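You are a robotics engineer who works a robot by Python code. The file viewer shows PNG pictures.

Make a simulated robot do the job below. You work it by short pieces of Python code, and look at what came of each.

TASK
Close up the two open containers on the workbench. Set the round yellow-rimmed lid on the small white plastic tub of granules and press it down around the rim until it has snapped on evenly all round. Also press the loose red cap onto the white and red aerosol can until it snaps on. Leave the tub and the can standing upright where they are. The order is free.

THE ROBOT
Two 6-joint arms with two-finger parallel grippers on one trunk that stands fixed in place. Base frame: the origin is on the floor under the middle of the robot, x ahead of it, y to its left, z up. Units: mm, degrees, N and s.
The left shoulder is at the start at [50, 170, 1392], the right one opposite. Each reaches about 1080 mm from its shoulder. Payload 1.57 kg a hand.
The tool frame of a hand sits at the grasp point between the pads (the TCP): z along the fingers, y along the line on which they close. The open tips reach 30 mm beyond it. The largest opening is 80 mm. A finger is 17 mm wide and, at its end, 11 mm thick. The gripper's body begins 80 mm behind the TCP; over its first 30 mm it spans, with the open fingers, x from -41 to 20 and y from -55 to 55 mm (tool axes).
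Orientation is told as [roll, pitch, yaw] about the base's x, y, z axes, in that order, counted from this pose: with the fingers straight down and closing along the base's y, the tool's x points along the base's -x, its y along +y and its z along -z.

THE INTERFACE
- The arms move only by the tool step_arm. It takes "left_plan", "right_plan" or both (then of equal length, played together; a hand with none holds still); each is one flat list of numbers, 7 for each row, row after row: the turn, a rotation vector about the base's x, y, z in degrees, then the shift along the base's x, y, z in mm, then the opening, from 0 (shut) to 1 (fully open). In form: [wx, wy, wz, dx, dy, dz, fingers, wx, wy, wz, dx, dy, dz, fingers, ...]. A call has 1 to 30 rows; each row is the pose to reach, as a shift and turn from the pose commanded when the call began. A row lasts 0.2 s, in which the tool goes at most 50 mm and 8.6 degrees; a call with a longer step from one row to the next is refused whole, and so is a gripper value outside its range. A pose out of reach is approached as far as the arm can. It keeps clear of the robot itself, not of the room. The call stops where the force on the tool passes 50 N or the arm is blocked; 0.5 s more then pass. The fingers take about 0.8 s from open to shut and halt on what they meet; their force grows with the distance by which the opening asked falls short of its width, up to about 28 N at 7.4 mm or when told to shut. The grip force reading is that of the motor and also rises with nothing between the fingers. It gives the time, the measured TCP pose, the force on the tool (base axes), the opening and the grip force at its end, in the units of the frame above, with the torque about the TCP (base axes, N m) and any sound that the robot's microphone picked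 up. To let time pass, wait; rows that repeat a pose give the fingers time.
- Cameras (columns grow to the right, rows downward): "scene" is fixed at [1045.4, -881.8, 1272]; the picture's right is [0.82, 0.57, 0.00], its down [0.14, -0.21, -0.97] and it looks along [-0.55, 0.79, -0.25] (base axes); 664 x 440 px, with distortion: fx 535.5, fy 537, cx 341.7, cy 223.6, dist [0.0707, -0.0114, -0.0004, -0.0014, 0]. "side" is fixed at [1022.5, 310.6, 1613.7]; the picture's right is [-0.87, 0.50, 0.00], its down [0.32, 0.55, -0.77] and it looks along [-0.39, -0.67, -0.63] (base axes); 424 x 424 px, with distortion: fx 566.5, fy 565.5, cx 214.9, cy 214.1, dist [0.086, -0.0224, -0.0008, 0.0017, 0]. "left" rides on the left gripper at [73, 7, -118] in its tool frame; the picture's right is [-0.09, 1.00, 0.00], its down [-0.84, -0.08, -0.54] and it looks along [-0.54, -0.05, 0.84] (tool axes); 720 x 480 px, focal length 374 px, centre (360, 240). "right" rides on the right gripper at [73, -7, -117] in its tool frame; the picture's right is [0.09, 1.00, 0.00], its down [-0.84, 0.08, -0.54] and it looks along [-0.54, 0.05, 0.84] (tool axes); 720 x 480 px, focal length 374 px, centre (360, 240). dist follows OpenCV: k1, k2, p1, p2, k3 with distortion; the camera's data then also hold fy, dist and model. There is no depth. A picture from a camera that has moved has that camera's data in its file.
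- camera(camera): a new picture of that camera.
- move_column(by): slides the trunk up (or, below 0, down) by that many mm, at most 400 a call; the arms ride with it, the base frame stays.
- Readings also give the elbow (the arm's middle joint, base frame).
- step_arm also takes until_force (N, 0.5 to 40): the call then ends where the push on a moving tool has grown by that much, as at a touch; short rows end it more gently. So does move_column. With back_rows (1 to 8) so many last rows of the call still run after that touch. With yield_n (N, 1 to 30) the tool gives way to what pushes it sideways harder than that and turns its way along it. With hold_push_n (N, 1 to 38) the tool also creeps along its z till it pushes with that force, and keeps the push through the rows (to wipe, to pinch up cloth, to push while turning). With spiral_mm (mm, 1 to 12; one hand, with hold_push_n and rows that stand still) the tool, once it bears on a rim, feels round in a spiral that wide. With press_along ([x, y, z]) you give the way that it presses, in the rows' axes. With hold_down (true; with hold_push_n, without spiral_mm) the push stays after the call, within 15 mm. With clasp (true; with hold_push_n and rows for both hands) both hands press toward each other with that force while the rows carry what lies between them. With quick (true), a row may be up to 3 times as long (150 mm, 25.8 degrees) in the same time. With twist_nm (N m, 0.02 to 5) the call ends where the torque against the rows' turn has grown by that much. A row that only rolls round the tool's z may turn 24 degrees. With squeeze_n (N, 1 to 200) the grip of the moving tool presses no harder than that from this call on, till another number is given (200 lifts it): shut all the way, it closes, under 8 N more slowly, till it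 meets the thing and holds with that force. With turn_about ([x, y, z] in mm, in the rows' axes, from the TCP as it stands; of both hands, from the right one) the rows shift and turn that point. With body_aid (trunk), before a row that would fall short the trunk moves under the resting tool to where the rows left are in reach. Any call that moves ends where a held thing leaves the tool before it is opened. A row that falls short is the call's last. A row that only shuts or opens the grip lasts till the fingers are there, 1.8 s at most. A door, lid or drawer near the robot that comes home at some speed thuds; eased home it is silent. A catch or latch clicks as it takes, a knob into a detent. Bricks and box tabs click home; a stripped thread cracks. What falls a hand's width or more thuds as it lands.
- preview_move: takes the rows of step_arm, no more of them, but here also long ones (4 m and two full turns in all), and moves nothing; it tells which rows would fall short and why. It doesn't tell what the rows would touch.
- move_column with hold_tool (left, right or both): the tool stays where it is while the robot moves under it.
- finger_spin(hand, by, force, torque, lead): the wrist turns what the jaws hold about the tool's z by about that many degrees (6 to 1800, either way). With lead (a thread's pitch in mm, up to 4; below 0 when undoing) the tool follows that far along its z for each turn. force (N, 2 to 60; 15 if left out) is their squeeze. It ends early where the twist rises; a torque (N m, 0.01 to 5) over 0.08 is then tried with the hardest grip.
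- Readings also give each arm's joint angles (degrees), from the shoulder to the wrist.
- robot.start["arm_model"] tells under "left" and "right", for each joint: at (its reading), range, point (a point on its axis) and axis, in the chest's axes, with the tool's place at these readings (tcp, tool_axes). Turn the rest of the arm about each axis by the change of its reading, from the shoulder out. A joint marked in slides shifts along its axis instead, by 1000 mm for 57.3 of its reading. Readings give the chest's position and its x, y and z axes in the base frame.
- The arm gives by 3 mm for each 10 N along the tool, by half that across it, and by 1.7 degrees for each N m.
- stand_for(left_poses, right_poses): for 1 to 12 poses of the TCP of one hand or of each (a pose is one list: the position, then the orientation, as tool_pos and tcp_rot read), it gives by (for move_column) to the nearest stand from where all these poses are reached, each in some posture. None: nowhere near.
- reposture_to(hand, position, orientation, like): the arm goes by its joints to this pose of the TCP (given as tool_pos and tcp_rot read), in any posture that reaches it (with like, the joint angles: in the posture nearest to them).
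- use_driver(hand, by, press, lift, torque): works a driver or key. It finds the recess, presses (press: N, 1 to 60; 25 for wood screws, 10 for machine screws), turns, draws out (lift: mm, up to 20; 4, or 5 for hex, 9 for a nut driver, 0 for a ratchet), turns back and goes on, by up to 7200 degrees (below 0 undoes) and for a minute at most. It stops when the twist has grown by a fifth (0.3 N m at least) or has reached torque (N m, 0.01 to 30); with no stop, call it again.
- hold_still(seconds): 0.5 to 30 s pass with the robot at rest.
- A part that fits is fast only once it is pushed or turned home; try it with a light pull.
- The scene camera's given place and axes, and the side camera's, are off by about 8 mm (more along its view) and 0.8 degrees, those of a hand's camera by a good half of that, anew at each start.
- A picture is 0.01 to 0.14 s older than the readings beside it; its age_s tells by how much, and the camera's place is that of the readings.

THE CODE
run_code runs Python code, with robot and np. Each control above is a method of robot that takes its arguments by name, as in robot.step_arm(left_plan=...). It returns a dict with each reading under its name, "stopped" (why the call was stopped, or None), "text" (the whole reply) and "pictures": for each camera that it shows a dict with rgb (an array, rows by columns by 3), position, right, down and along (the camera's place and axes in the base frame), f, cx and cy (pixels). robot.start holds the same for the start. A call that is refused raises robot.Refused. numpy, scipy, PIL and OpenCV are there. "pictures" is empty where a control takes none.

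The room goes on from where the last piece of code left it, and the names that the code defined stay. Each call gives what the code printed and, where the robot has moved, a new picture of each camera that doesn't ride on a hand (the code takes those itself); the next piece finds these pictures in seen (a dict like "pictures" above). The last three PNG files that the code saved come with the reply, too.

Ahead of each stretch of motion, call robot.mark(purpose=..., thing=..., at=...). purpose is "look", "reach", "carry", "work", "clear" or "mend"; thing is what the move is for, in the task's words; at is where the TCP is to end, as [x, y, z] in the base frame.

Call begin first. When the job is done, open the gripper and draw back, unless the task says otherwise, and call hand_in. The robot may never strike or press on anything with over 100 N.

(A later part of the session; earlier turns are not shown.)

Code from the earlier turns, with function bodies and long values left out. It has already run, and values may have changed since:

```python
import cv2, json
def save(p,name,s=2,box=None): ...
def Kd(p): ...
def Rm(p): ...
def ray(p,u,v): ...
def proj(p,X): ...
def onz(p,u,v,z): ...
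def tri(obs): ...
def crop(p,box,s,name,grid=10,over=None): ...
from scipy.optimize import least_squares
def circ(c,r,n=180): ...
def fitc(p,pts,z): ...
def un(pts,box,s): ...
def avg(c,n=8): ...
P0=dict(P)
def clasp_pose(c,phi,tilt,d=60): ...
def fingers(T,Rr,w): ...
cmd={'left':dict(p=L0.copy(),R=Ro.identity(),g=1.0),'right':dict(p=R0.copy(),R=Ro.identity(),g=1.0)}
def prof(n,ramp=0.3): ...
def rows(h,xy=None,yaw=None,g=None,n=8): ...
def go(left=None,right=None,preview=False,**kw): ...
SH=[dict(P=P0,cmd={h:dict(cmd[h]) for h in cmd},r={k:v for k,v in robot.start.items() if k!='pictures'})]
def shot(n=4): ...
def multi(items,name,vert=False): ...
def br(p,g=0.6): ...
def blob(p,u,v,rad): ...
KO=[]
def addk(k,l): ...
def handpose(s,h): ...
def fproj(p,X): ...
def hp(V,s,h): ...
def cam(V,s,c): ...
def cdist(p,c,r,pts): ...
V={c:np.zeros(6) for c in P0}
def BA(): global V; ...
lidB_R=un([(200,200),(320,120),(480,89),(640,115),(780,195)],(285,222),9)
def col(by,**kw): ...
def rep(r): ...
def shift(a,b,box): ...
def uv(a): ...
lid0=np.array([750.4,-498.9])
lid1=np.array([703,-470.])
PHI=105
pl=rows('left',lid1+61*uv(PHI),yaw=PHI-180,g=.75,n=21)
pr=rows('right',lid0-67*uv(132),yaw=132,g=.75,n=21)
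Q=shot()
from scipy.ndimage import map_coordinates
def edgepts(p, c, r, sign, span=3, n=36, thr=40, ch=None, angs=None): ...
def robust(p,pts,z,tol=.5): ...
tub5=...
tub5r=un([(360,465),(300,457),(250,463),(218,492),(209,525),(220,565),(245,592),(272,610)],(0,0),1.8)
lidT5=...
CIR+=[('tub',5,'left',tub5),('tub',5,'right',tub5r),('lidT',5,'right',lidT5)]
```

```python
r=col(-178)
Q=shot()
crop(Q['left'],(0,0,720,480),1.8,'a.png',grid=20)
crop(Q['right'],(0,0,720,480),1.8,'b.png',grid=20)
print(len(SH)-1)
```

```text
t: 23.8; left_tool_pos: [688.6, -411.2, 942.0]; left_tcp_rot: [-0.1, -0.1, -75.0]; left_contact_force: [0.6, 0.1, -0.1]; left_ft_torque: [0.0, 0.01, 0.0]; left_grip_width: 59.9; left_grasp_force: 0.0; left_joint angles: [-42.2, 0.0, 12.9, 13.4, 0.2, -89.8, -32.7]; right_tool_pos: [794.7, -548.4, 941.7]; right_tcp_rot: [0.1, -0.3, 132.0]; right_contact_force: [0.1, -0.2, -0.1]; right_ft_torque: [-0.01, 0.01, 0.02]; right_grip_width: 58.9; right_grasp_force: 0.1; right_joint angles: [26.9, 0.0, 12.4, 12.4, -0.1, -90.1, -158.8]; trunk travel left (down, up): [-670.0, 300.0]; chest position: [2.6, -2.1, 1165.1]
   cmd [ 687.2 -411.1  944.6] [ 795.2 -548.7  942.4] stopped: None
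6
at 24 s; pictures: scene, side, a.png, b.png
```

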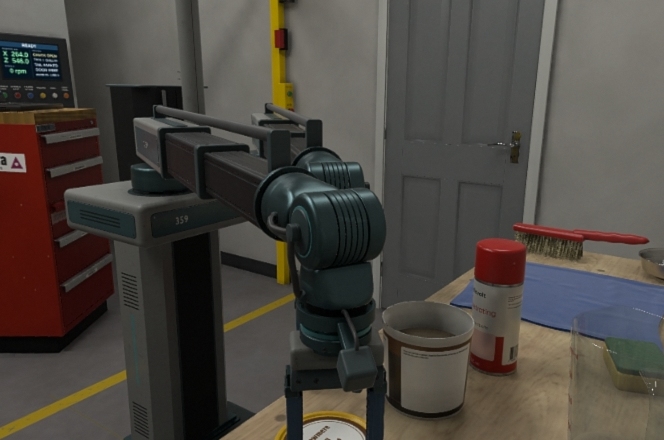

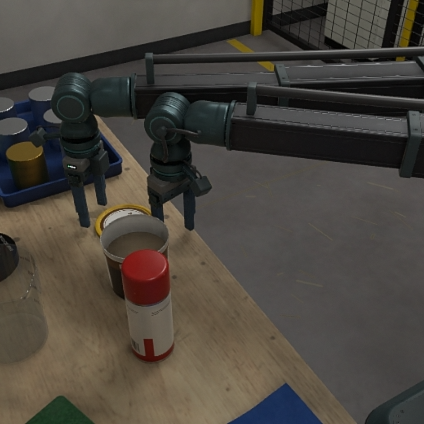

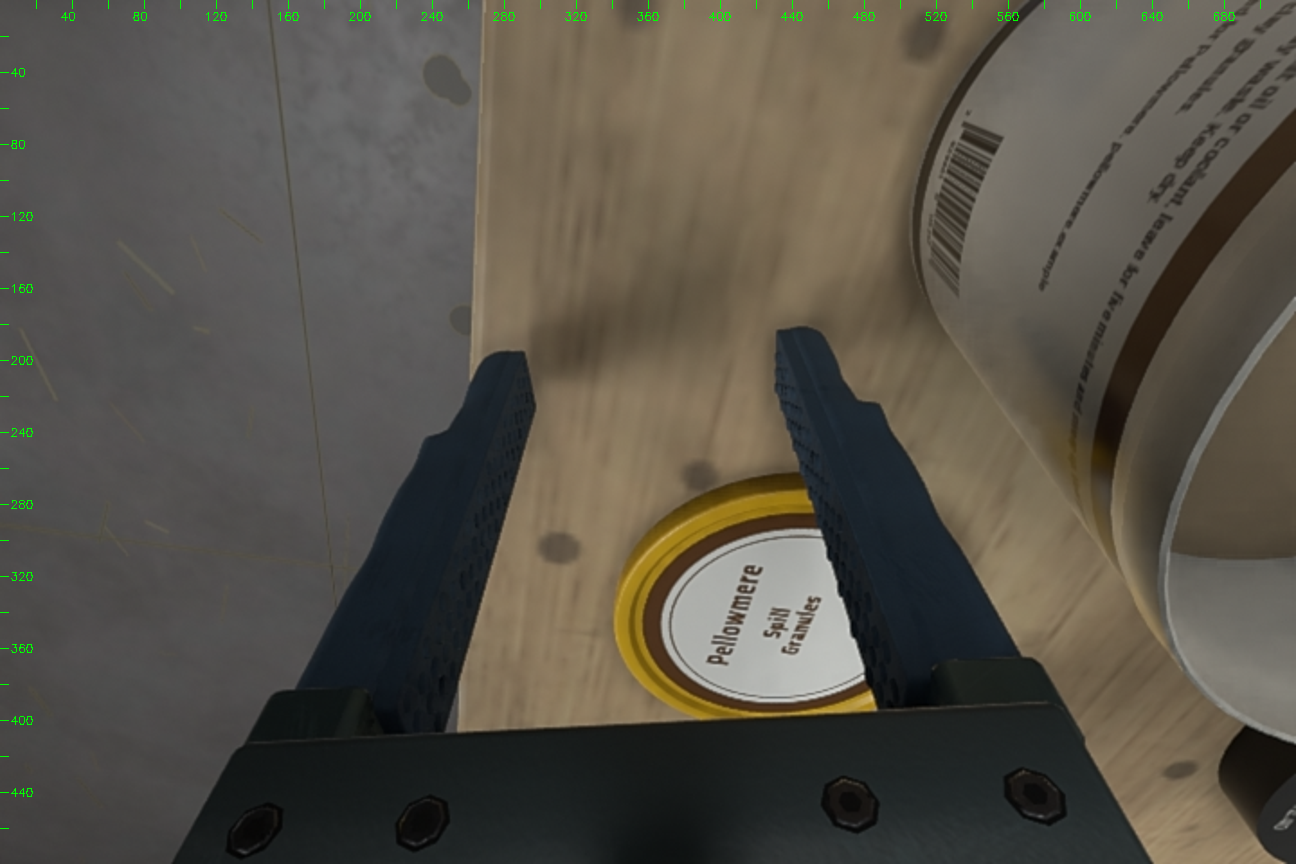

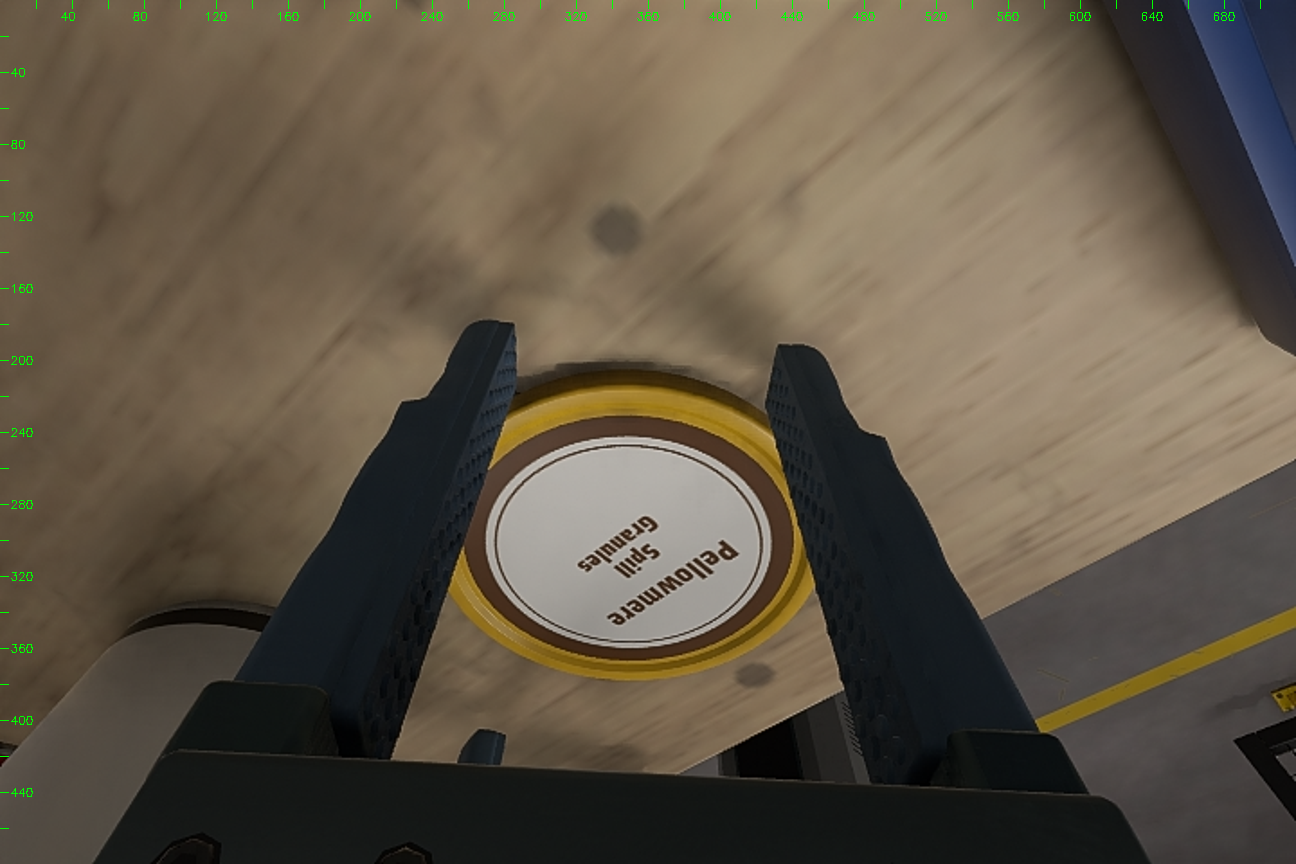

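```python
addk(1,[(6,'left',310,304,16),(6,'right',419,374.5,14)]);addk(6,[(6,'right',342,127,20)]);addk(7,[(6,'left',655,427.5,12)])
for c in('left','right'):
    p=cam(V,6,c); pts=robust(p,edgepts(p,V['lidw'][:3],42,-1,span=3.5),905.7); print(len(pts),fitc(p,pts,905.7)); CIR.append(('lidw',6,c,pts))
lidT6=un([(450,590),(490,637),(560,671),(630,681),(700,671),(770,633),(812,580)],(0,0),1.8)
lidB6=un([(522,395),(570,376),(625,369),(690,377),(735,395),(765,415)],(0,0),1.8)
lidB6l=un([(660,520),(700,494),(750,477),(795,473)],(0,0),1.8)
lidT6l=un([(614,620),(625,668),(655,700),(690,717)],(0,0),1.8)
V['lidB']=np.array([750.3,-499.5,898.3,57.])
CIR+=[('lidT',6,'right',lidT6),('lidB',6,'right',lidB6),('lidB',6,'left',lidB6l),('lidB',0,'right',lidB_R),('lidT',6,'left',lidT6l)]
BA(); print(hp(V,6,'left')[0],hp(V,6,'right')[0])
multi([(br(Q['left'],.8),(330,250,460,400),5),(br(Q['right'],.8),(280,180,430,260),5)],'a.png')
```

```text
21 (array([ 749.5, -500.2,   41.7]), 0.11)
24 (array([ 750. , -500.1,   41.6]), 0.09)
{'knot': (0.46, 1.2), 'tip': (0.56, 1.1), 'pad': (0.81, 1.8), 'cir': (0.74, 5.7), 'pt': (0.24, 0.5), 'cam': (0.95, 2.9), 'hand': (0.53, 2.0)}
scene [  9.49 -20.06  -2.8   -0.68   0.64   0.46] +- [1.97 1.1  1.9  0.15 0.14 0.1 ]
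side [-2.42 -7.9  -3.82  0.26 -0.27  0.01] +- [1.64 1.11 1.81 0.09 0.09 0.1 ]
left [ 3.76 -0.48 -0.25 -0.06  0.04  0.13] +- [0.32 0.25 0.38 0.08 0.07 0.07]
right [-0.46  1.55  7.66  0.31  0.12 -0.3 ] +- [0.31 0.32 0.42 0.09 0.09 0.08]
zb [898.08] +- [0.44]
pad [8.28] +- [0.12]
tub [ 788.3  -349.2  1003.97   55.09] +- [0.32 0.32 0.42 0.11]
noz [ 825.14 -216.62 1057.5 ] +- [0.58 0.58 0.69]
capT [ 710.54 -150.79  941.16   31.34] +- [0.46 0.37 0.66 0.22]
capB [ 710.45 -151.09  896.15   31.32] +- [0.53 0.43 1.02 0.42]
sh [ 824.75 -216.3  1023.61   31.02] +- [0.49 0.45 0.72 0.41]
lidw [ 750.04 -499.49  905.7    41.9 ] +- [0.35 0.34 0.45 0.1 ]
lidT [ 750.38 -500.08  907.05   57.29] +- [0.41 0.4  0.56 0.23]
c3B [ 824.41 -214.44 1067.96   31.93] +- [0.53 0.49 0.79 0.47]
lidB [ 750.1  -500.08  895.24   55.59] +- [0.45 0.52 2.06 1.13]
[ 689.0399815 -410.4599822  942.1084235] [ 795.06705542 -548.3558198   942.4165333 ]
at 24 s; pictures: a.png
```

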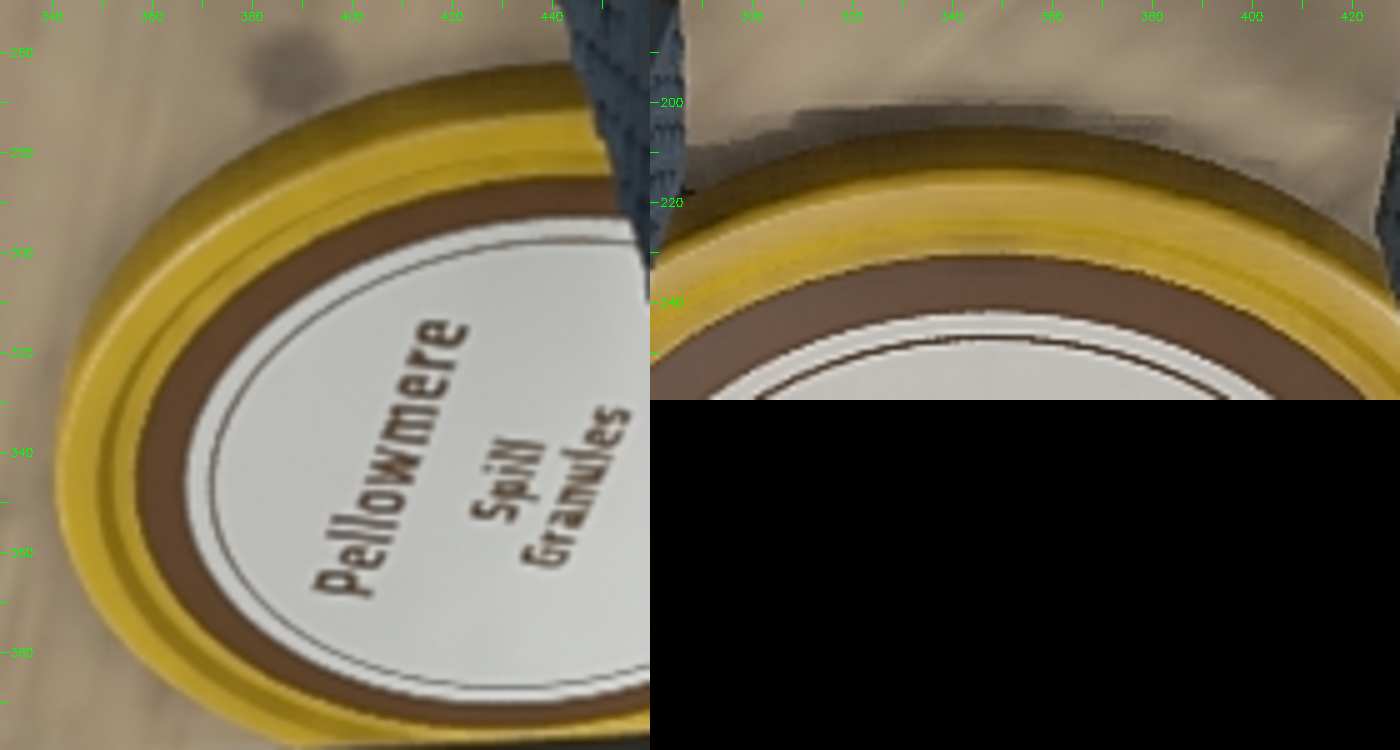

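```python
r=col(-12.5,until_force=5)
if r['stopped'] is None:
    cmd['left']['p'][:2]=[688.8,-410.6]; cmd['right']['p'][:2]=[795.1,-548.5]
    A=np.array([750.2,-499.8]); E=np.array([704.6,-469.6])
    ab=np.linalg.solve(np.c_[uv(160),uv(130)],E-A); B=A+ab[0]*uv(160)
    def pose(s):  # s in mm of travel, the first 8.7 close the gap
        if s<8.7: return A-(66-s)*uv(132),132
        t=(s-8.7)/56; c=(1-t)**2*A+2*t*(1-t)*B+t*t*E; y=132+(105-132)*t
        return c-57.3*uv(y),y
    pr=[]
    for s in prof(12)*64.7:
        q,y=pose(s); pr.append([0,0,y-132,*(q-cmd['right']['p'][:2]),0,.75])
    robot.mark(purpose='work',thing='yellow-rimmed lid',at=[*pose(64.7)[0],930])
    r=go(right=pr)
Q=shot()
crop(Q['left'],(160,120,560,420),3,'a.png',grid=20)
crop(Q['right'],(160,120,560,420),3,'b.png',grid=20)
print(len(SH)-1)
```

```text
t: 25.1; left_tool_pos: [687.9, -409.6, 930.8]; left_tcp_rot: [-0.1, -0.1, -75.0]; left_contact_force: [-0.1, 0.3, -0.5]; left_ft_torque: [-0.02, -0.05, -0.03]; left_grip_width: 59.9; left_grasp_force: 0.1; left_joint angles: [-42.2, 0.0, 12.9, 13.4, 0.2, -89.8, -32.7]; right_tool_pos: [795.2, -549.6, 930.5]; right_tcp_rot: [0.1, -0.2, 131.9]; right_contact_force: [0.0, -0.8, 0.5]; right_ft_torque: [-0.01, -0.02, -0.03]; right_grip_width: 58.9; right_grasp_force: 0.1; right_joint angles: [26.9, 0.0, 12.4, 12.4, -0.1, -90.0, -158.8]; trunk travel left (down, up): [-658.0, 312.0]; chest position: [1.8, -1.0, 1152.4]
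   cmd [ 687.2 -411.1  932.6] [ 795.2 -548.7  930.4] stopped: None
t: 27.7; left_tool_pos: [688.1, -409.6, 930.9]; left_tcp_rot: [-0.1, -0.1, -75.0]; left_contact_force: [-1.4, -0.5, 0.7]; left_ft_torque: [-0.01, -0.01, -0.02]; left_grip_width: 59.9; left_grasp_force: 0.0; left_joint angles: [-42.2, 0.0, 12.9, 13.4, 0.2, -89.8, -32.7]; right_tool_pos: [719.5, -525.8, 930.5]; right_tcp_rot: [-0.2, 0.0, 104.9]; right_contact_force: [-0.1, 0.3, 0.2]; right_ft_torque: [0.0, -0.01, 0.02]; right_grip_width: 58.9; right_grasp_force: 0.1; right_joint angles: [27.9, 0.0, 10.2, 10.2, 0.0, -89.7, -132.9]; trunk travel left (down, up): [-658.0, 312.0]; chest position: [1.9, -1.1, 1152.5]
   cmd [ 688.8 -410.6  932.6] [ 719.4 -524.9  930.4] stopped: None
7
at 28 s; pictures: scene, side, a.png, b.png
```

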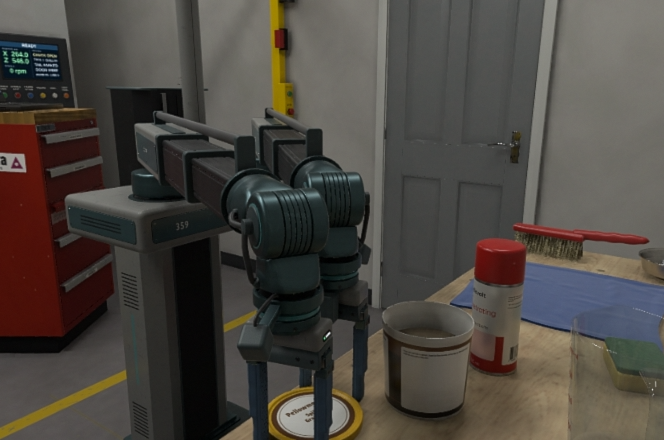

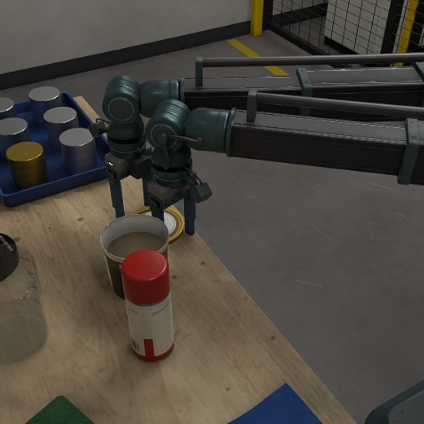

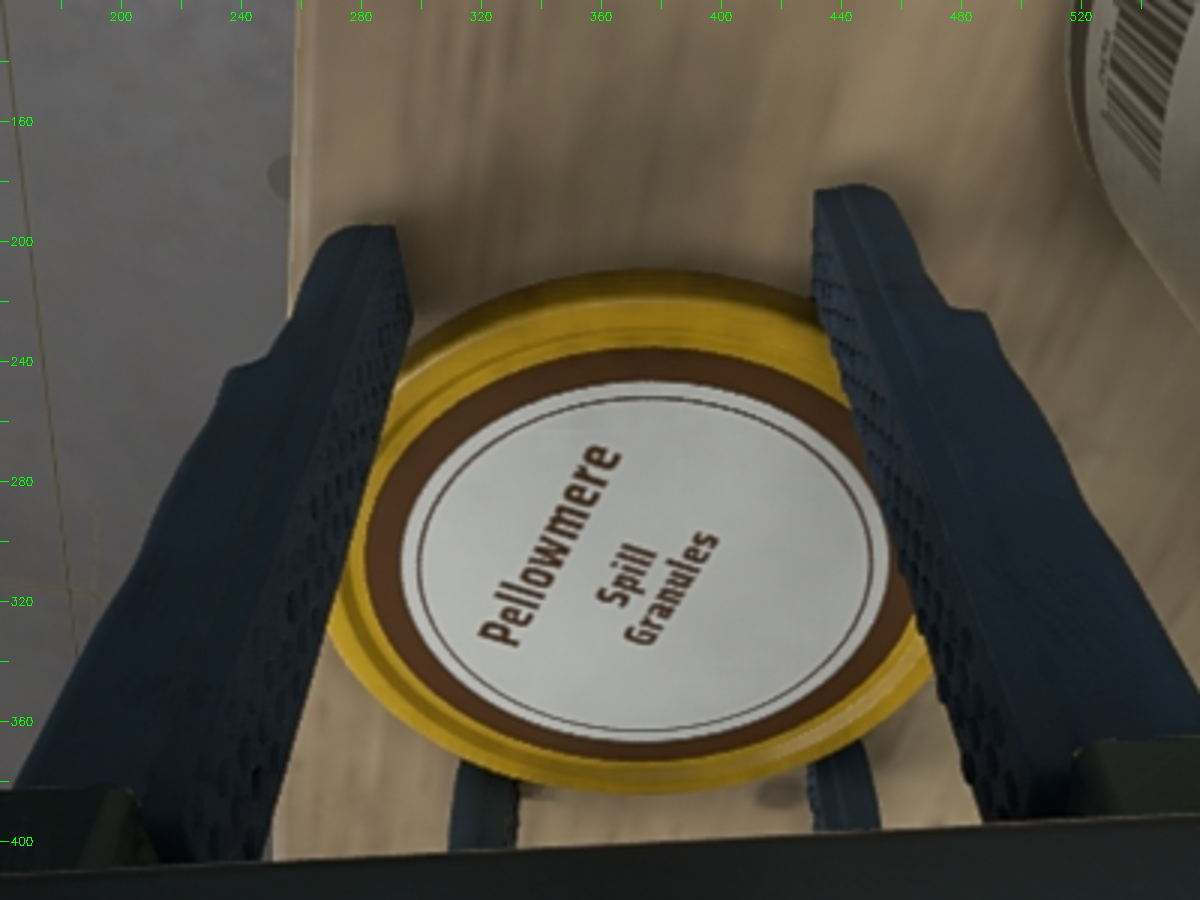

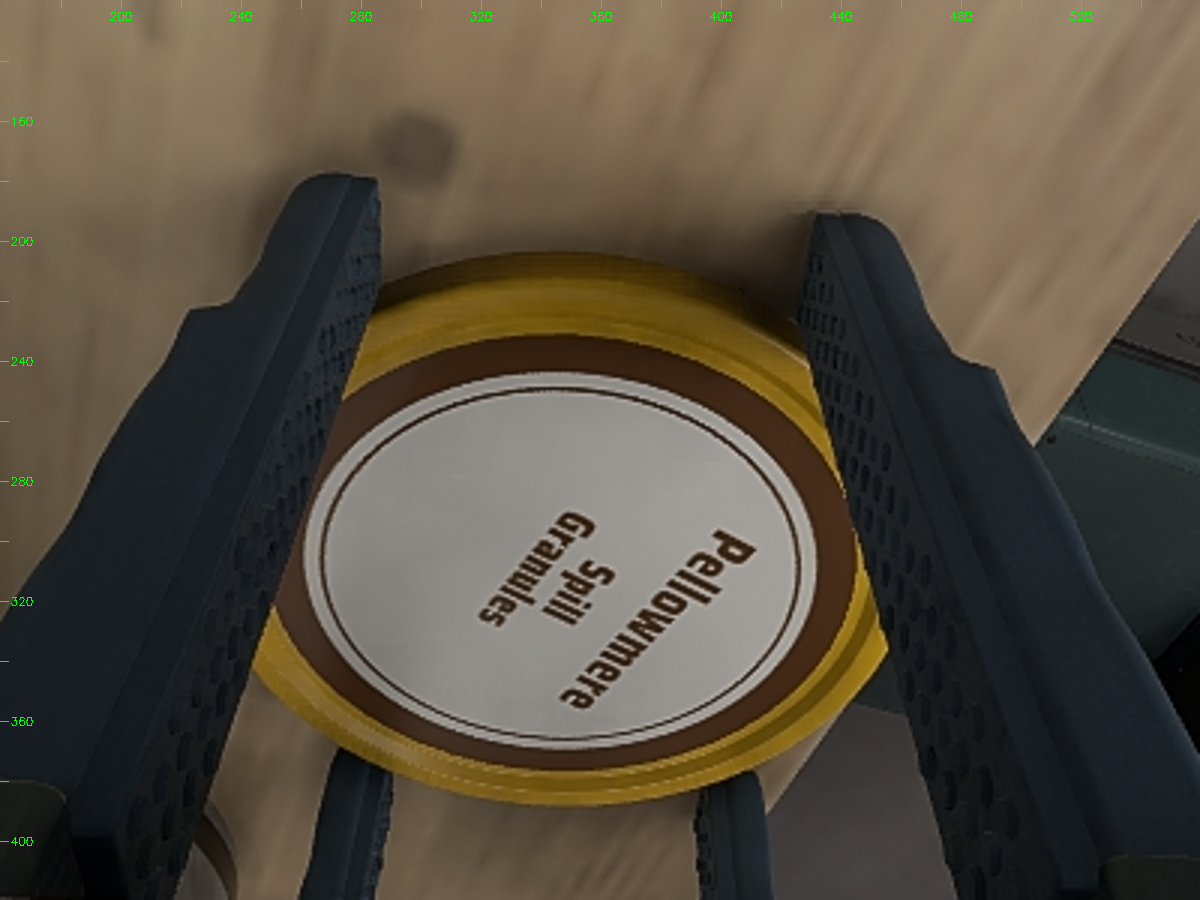

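```python
def findlid(s,c,z):
    p=cam(V,s,c); a=np.asarray(p['rgb'],float)
    m=((a.min(2)>95)&(a.max(2)-a.min(2)<22)).astype(np.uint8)
    m=cv2.morphologyEx(m,cv2.MORPH_CLOSE,np.ones((5,5)))
    n,lab,st,ce=cv2.connectedComponentsWithStats(m)
    return p,lab,st,ce
def lidpose(s,c,guess,z,span=4):
    p=cam(V,s,c); q=np.array(guess,float)
    for sp in(span,2.5):
        pts=robust(p,edgepts(p,[*q[:2],z],41.8,-1,span=sp,n=60,thr=35),z,.35); q,e=fitc(p,pts,z)
    T,A=hp(V,s,c)
    # free height with known radius
    sol=least_squares(lambda x:cdist(p,x,41.75,pts),[q[0],q[1],z]).x
    print(c,'n',len(pts),'at z',q,e,'free',np.round(sol,1),'in tool',np.round(A.T@(np.r_[q[:2],z]-T),1),np.round(A.T@(sol-T),1))
    return q,pts
for c in('left','right'): lidpose(7,c,(707,-467),905.7)
```

```text
left n 60 at z [ 704.8 -468.3   41.9] 0.07 free [ 704.7 -467.8  906.2] in tool [-61.    1.   25.3] [-60.4   1.   24.8]
right n 60 at z [ 704.9 -468.4   41.8] 0.07 free [ 705.  -468.6  906. ] in tool [-59.2  -0.6  24.8] [-59.   -0.6  24.5]
at 28 s; pictures: none, as the robot has not moved
```

```python
robot.mark(purpose='reach',thing='yellow-rimmed lid',at=[718.6,-521.5,930])
a=uv(105); b=uv(15)
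dl=-2.6*a+.6*b; dr=3.0*a+.3*b
pl=[[0,0,0,*(dl*s),0,.75] for s in(.5,1,1,1)]; pr=[[0,0,0,*(dr*s),0,.75] for s in(.5,1,1,1)]
r=go(left=pl,right=pr)
Q=shot()
multi([(Q['left'],(240,160,500,420),2.6),(Q['right'],(220,160,480,420),2.6)],'a.png')
for c in('left','right'): lidpose(len(SH)-1,c,(704.5,-467),905.7)
```

```text
t: 28.6; left_tool_pos: [689.7, -412.4, 930.3]; left_tcp_rot: [-0.1, 0.1, -74.6]; left_contact_force: [-0.6, 3.2, 1.3]; left_mean force: [-0.29, 3.5, 0.91]; left_ft_torque: [0.1, -0.01, 0.04]; left_grip_width: 60.0; left_grasp_force: 0.9; left_joint angles: [-42.2, 0.0, 13.0, 13.5, 0.0, -90.0, -32.5]; right_tool_pos: [718.2, -523.7, 930.6]; right_tcp_rot: [-0.2, 0.3, 104.9]; right_contact_force: [0.9, -3.6, -0.9]; right_mean force: [0.42, -3.21, 0.0]; right_ft_torque: [-0.07, -0.01, -0.03]; right_grip_width: 58.9; right_grasp_force: 0.0; right_joint angles: [27.8, 0.0, 10.1, 10.1, -0.1, -89.6, -132.7]; trunk travel left (down, up): [-658.0, 312.0]; chest position: [1.8, -1.0, 1152.5]
   cmd [ 690.1 -413.   932.6] [ 718.9 -522.   930.4] stopped: None
left n 60 at z [ 704.6 -468.6   41.8] 0.07 free [ 704.6 -468.6  905.7] in tool [-58.2  -0.5  24.5] [-58.2  -0.6  24.5]
right n 60 at z [ 703.7 -466.7   41.7] 0.08 free [ 703.7 -466.6  905.7] in tool [-58.9  -0.6  24.6] [-59.   -0.6  24.6]
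at 29 s; pictures: scene, side, a.png
```

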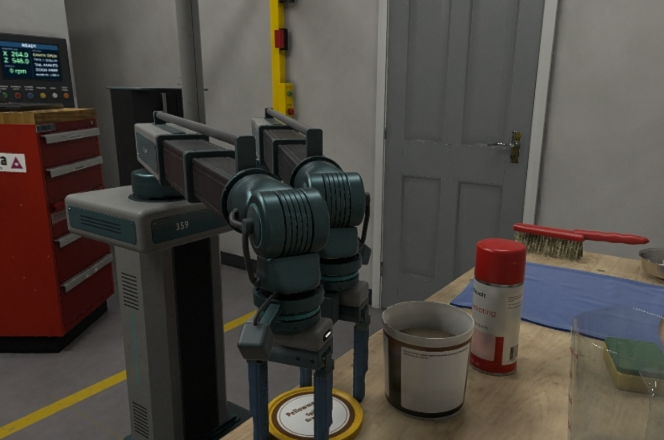

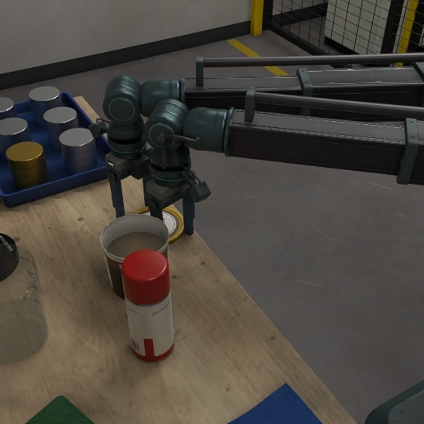

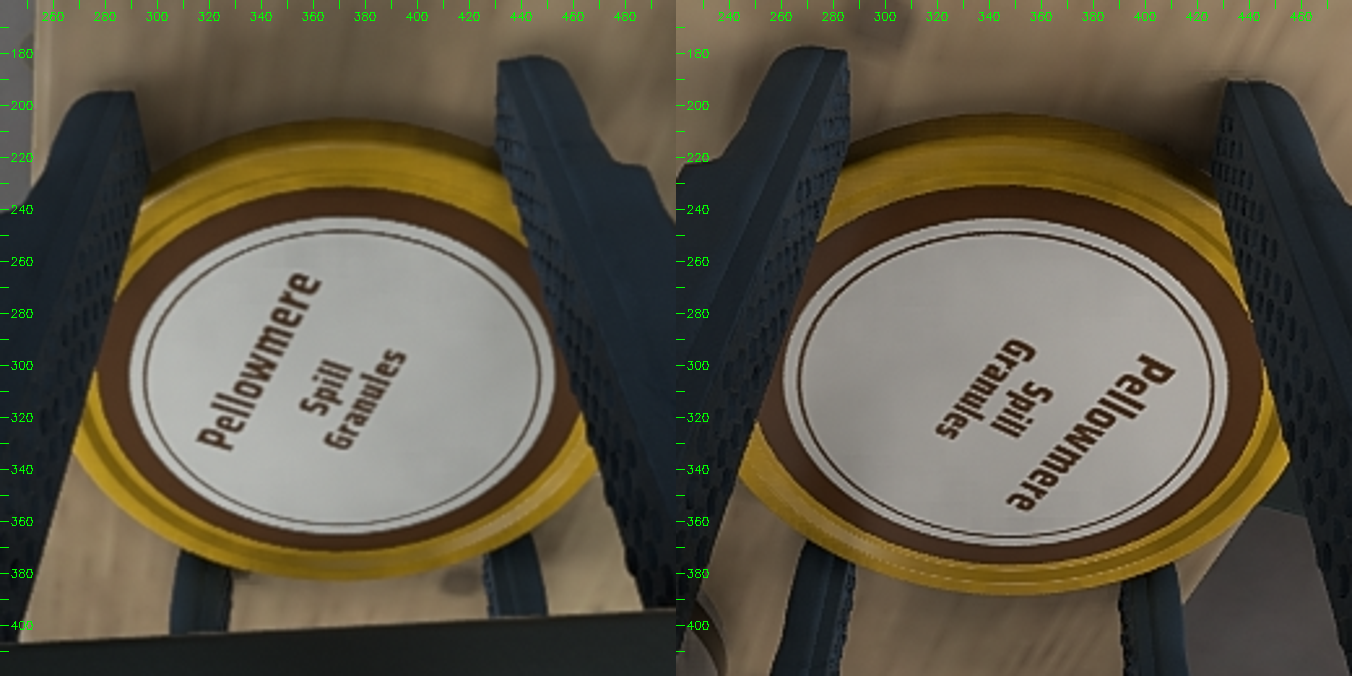

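```python
pl=[[0,0,0,*(-1.3*a),0,.75]]*2; pr=[[0,0,0,*(1.7*a),0,.75]]*2
r=go(left=pl,right=pr)
robot.mark(purpose='carry',thing='yellow-rimmed lid',at=[803.5,-406,1033])
r=col(117)
Q=shot()
multi([(Q['left'],(240,160,500,420),2.6),(Q['right'],(220,160,480,420),2.6)],'a.png')
for c in('left','right'):
    try: lidpose(len(SH)-1,c,(704.2,-467.5),905.7+117)
    except Exception as e: print(e)
crop(Q['scene'],(240,260,480,400),5,'b.png')
```

```text
t: 29.1; left_tool_pos: [689.2, -412.1, 930.3]; left_tcp_rot: [0.0, 0.2, -74.7]; left_contact_force: [-1.4, 7.4, 0.9]; left_ft_torque: [0.13, 0.04, 0.05]; left_grip_width: 60.0; left_grasp_force: 0.6; left_joint angles: [-42.3, 0.0, 13.0, 13.5, -0.1, -90.2, -32.5]; right_tool_pos: [718.1, -523.9, 929.1]; right_tcp_rot: [-0.3, 0.3, 104.8]; right_contact_force: [2.4, -6.7, 0.4]; right_ft_torque: [-0.11, -0.05, -0.05]; right_grip_width: 58.9; right_grasp_force: 0.5; right_joint angles: [27.8, 0.0, 10.1, 10.1, -0.3, -89.5, -132.6]; trunk travel left (down, up): [-658.0, 312.0]; chest position: [1.8, -1.0, 1152.5]
   cmd [ 690.4 -414.2  932.6] [ 718.5 -520.3  930.4] stopped: None
t: 31.0; left_tool_pos: [690.4, -411.7, 1046.8]; left_tcp_rot: [-0.1, 0.5, -74.8]; left_contact_force: [-2.8, 6.4, 0.9]; left_ft_torque: [0.15, 0.05, 0.02]; left_grip_width: 60.1; left_grasp_force: 0.9; left_joint angles: [-42.3, 0.0, 13.0, 13.5, -0.1, -90.3, -32.5]; right_tool_pos: [718.5, -524.3, 1045.9]; right_tcp_rot: [-0.1, 0.5, 104.8]; right_contact_force: [2.6, -7.0, -0.2]; right_ft_torque: [-0.13, 0.01, -0.08]; right_grip_width: 59.1; right_grasp_force: 0.6; right_joint angles: [27.7, 0.0, 10.1, 10.1, -0.3, -89.4, -132.6]; trunk travel left (down, up): [-775.0, 195.0]; chest position: [2.6, -1.4, 1269.5]
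   cmd [ 690.4 -414.2 1049.6] [ 718.5 -520.3 1047.4] stopped: None
left n 60 at z [ 704.8 -467.1   41.5] 0.09 free [ 705.  -467.8 1022. ] in tool [-57.4  -0.6  23.6] [-58.1  -0.6  24.3]
right n 60 at z [ 704.6 -469.    41.3] 0.09 free [ 704.2 -467.5 1021.1] in tool [-57.2  -0.6  22.7] [-58.8  -0.6  24.2]
at 31 s; pictures: scene, side, a.png, b.png
```

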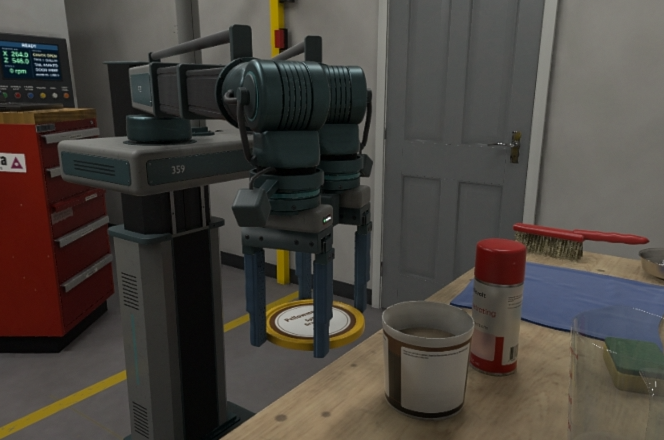

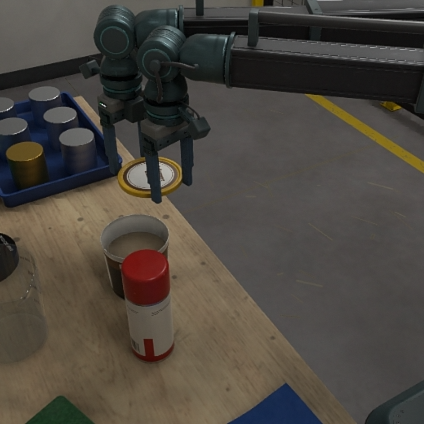

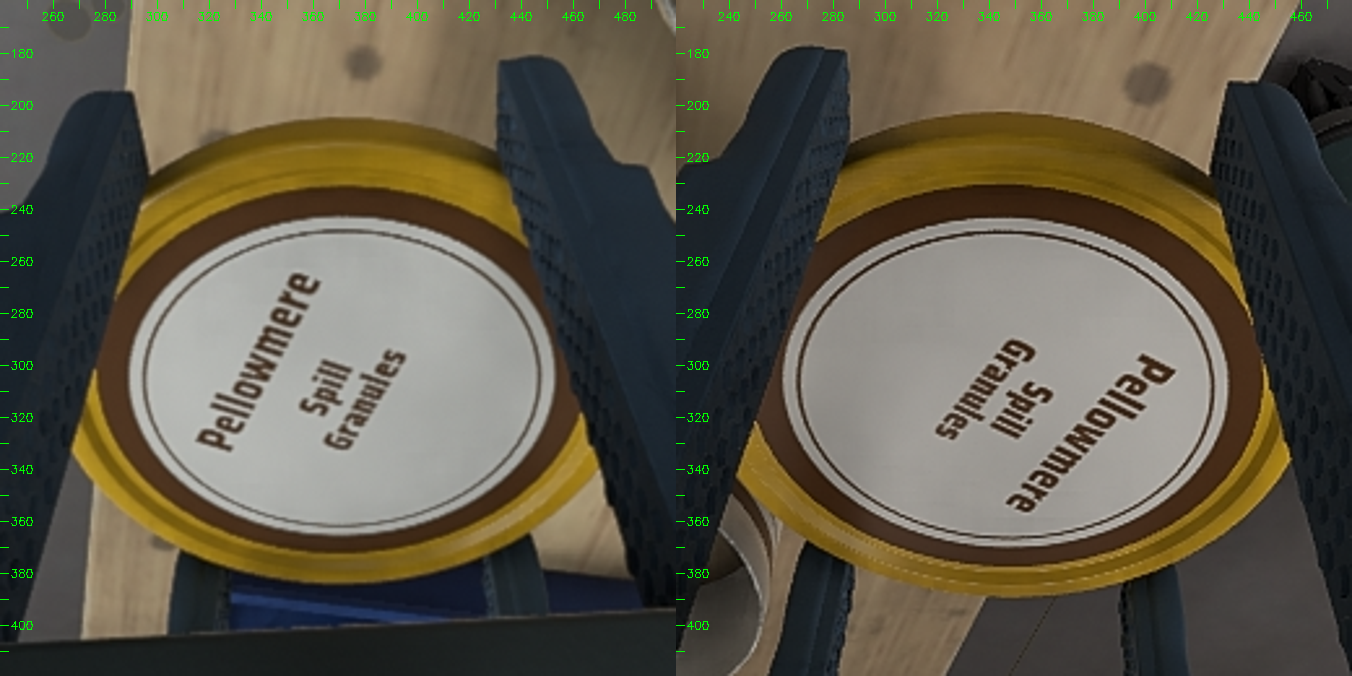

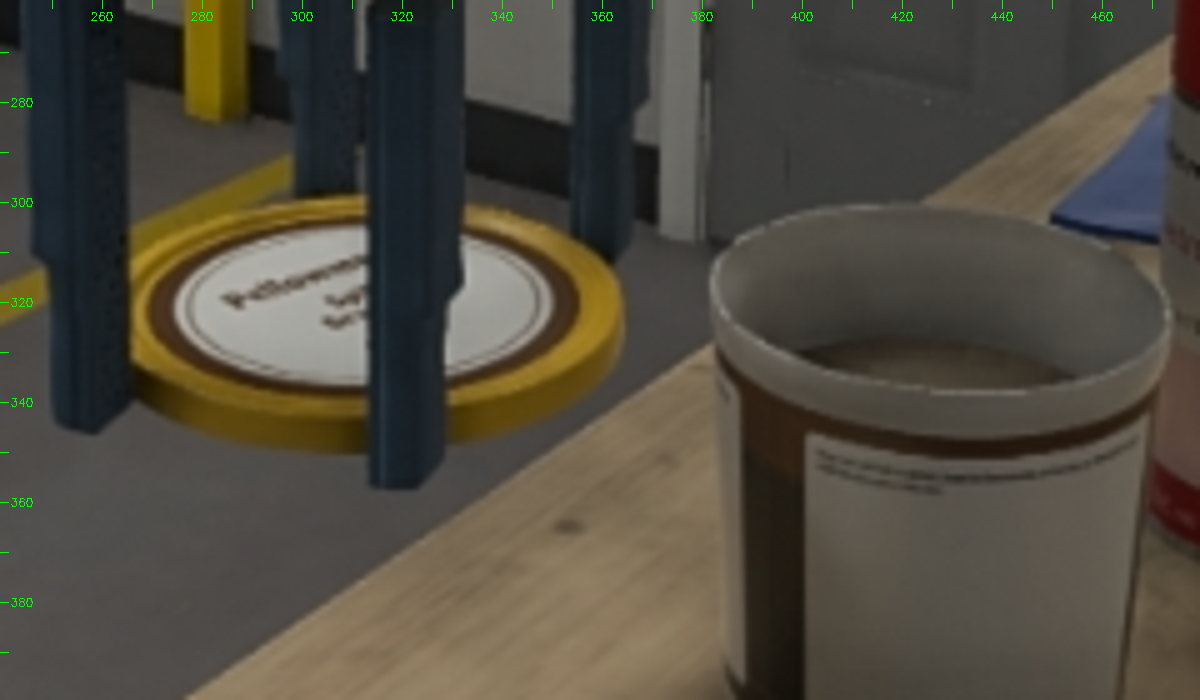

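```python
d=np.array([83.8,118.4])
r=go(left=rows('left',cmd['left']['p'][:2]+d,n=14),right=rows('right',cmd['right']['p'][:2]+d,n=14))
Q=shot(); s=len(SH)-1; print(s)
multi([(Q['left'],(220,100,520,420),2.4),(Q['right'],(200,100,500,420),2.4)],'a.png')
for c in('left','right'):
    try: lidpose(s,c,(788.3,-349.2),1022)
    except Exception as e: print(e)
multi([(Q['scene'],(365,265,495,385),6),(Q['side'],(85,190,185,290),6)],'b.png')
```

```text
t: 34.2; left_tool_pos: [774.8, -293.0, 1047.4]; left_tcp_rot: [-0.2, 0.2, -74.8]; left_contact_force: [-1.6, 6.9, -0.7]; left_ft_torque: [0.2, 0.13, 0.0]; left_grip_width: 60.5; left_grasp_force: 1.3; left_joint angles: [-32.6, 0.0, 12.9, 13.4, 0.0, -90.3, -42.1]; right_tool_pos: [801.9, -405.6, 1047.0]; right_tcp_rot: [-0.2, 0.5, 104.8]; right_contact_force: [1.8, -7.1, -0.1]; right_ft_torque: [-0.15, -0.08, -0.03]; right_grip_width: 59.3; right_grasp_force: 1.1; right_joint angles: [17.2, 0.0, 11.0, 11.0, -0.3, -89.4, -122.1]; trunk travel left (down, up): [-775.0, 195.0]; chest position: [2.8, -0.9, 1269.5]
   cmd [ 774.2 -295.8 1049.6] [ 802.3 -401.9 1047.4] stopped: None
10
left n 60 at z [ 789.6 -349.9   42.1] 0.09 free [ 789.4 -348.8 1023.2] in tool [-58.9  -0.5  25.2] [-57.8  -0.5  24. ]
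right n 60 at z [ 787.4 -348.7   41.8] 0.11 free [ 787.5 -348.9 1022.2] in tool [-58.9  -0.4  24.5] [-58.7  -0.5  24.3]
at 34 s; pictures: scene, side, a.png, b.png
```

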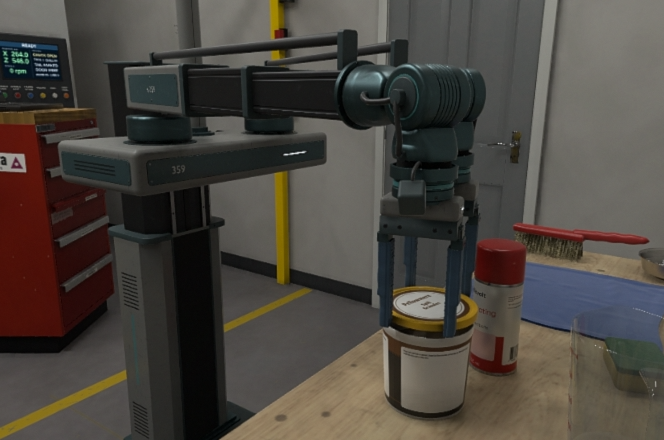

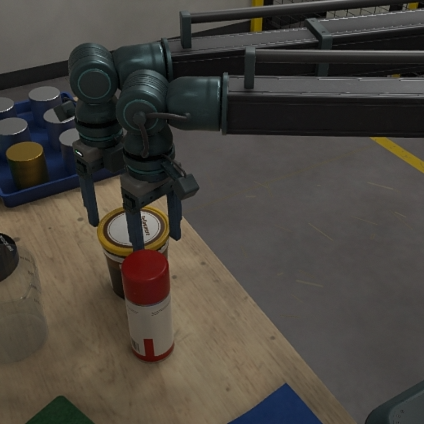

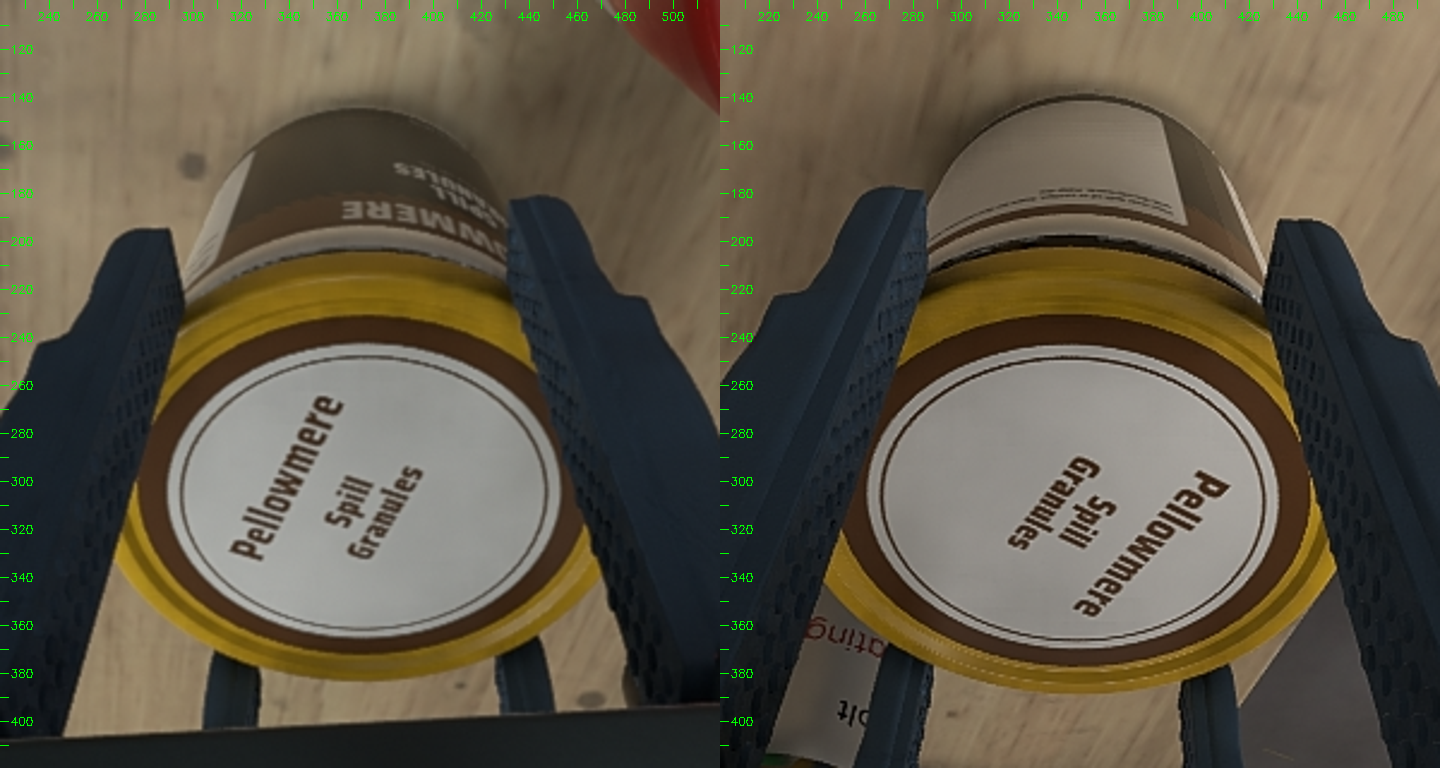

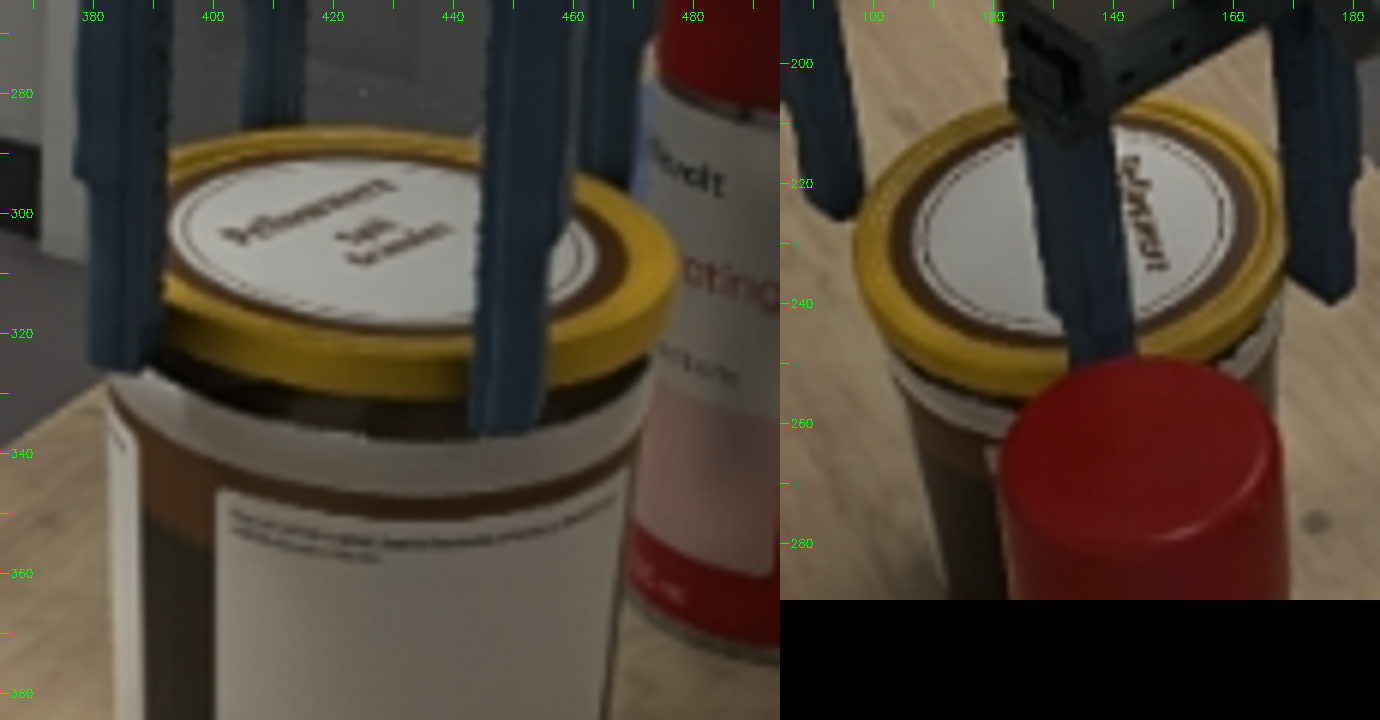

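```python
V['l10']=np.array([788.4,-349,1022.5,41.8]); V['tubL']=np.array([788.3,-349.2,992,54.2])
for c in P0:
    p=cam(V,10,c); pts=robust(p,edgepts(p,V['l10'][:3],41.8,-1,span=4.5,n=40,thr=25),1022.5,.6); print(c,len(pts),fitc(p,pts,1022.5)); CIR.append(('l10',10,c,pts))
ov={}
for s_,c,angs in((10,'scene',np.arange(-120,-5,8)),(0,'scene',np.arange(-120,-5,8)),(0,'side',np.arange(15,130,8)),(10,'left',np.arange(80,131,4)),(10,'right',np.arange(-100,-49,4))):
    p=cam(V,s_,c); g=np.asarray(p['rgb'],float)[...,2]; pts=[]; zz=[]
    zs=np.linspace(986,999,66)
    for t in angs:
        q=fproj(p,np.c_[np.tile(V['tub'][:2]+54.2*uv(t),(66,1)),zs]); v=map_coordinates(g,[q[:,1],q[:,0]],order=3); i=np.argmax(np.gradient(v))
        if 2<i<63: pts.append(tuple(q[i])); zz.append(zs[i])
    print(s_,c,np.round(zz,1)); ov[c]=pts
    if len(pts)>5: CIR.append(('tubL',s_,c,pts))
addk(4,[(10,'left',299.7,168.3,10)])
BA()
multi([(Q['left'],(280,170,450,250),7,[(ov['left'],(0,255,255))]),(Q['right'],(270,170,440,250),7,[(ov['right'],(0,255,255))])],'a.png',vert=True)
```

```text
scene 27 (array([ 789.1, -350.3,   42.3]), 0.31)
side 30 (array([ 788.5, -349.6,   42.1]), 0.17)
left 31 (array([ 789.5, -349.4,   42. ]), 0.08)
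right 11 (array([ 787.6, -349.3,   41.6]), 0.11)
10 scene [993.4 993.4 993.2 993.  993.  993.4 993.4 993.2 992.8 992.8 993.2 993.2
 993.  993.2 993.4]
0 scene [993.4 993.4 993.4 993.  993.  993.4 993.4 993.2 992.8 992.8 993.2 993.2
 993.  993.2 993.4]
0 side [995.  995.4 995.  994.8 994.4 995.  988.2 994.8 994.8 995.6 995.  995.8
 995.4 995.8 996.2]
10 left [997.2 997.4 997.2 997.4 997.  997.4 997.2 997.6 998.  998.  998.2]
10 right [994.2 994.6 994.4 994.8 994.6 994.2 995.  994.8 994.8 995.2 995.2 995.6
 995.6]
{'knot': (0.45, 1.2), 'tip': (0.56, 1.1), 'pad': (0.86, 1.9), 'cir': (0.64, 5.7), 'pt': (0.21, 0.4), 'cam': (0.93, 2.9), 'hand': (0.46, 1.9)}
scene [  8.62 -19.95  -2.1   -0.62   0.59   0.5 ] +- [1.67 1.06 1.73 0.13 0.13 0.09]
side [-2.84 -8.07 -4.17  0.26 -0.26 -0.01] +- [1.55 1.09 1.68 0.09 0.09 0.09]
left [ 3.78 -0.48 -0.23 -0.05  0.05  0.14] +- [0.31 0.24 0.36 0.08 0.06 0.07]
right [-0.33  1.55  7.56  0.33  0.13 -0.3 ] +- [0.31 0.31 0.41 0.09 0.09 0.08]
zb [898.2] +- [0.42]
pad [8.28] +- [0.12]
tub [ 788.28 -349.14 1004.1    55.07] +- [0.3  0.3  0.4  0.11]
noz [ 825.06 -216.57 1057.64] +- [0.55 0.57 0.67]
capT [ 710.57 -150.79  941.27   31.32] +- [0.45 0.35 0.65 0.22]
capB [ 710.47 -151.09  896.29   31.3 ] +- [0.51 0.42 1.01 0.42]
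sh [ 824.69 -216.26 1023.77   31.  ] +- [0.46 0.44 0.69 0.4 ]
lidw [ 750.05 -499.44  905.83   41.9 ] +- [0.33 0.32 0.43 0.1 ]
lidT [ 750.38 -500.03  907.19   57.29] +- [0.39 0.38 0.54 0.23]
c3B [ 824.34 -214.4  1068.12   31.91] +- [0.51 0.47 0.76 0.46]
lidB [ 750.11 -500.04  895.35   55.59] +- [0.43 0.51 2.06 1.13]
l10 [ 788.46 -349.32 1022.33   41.91] +- [0.32 0.36 0.41 0.12]
tubL [ 788.51 -349.94  993.25   53.32] +- [0.42 0.35 0.59 0.37]
at 34 s; pictures: a.png
```

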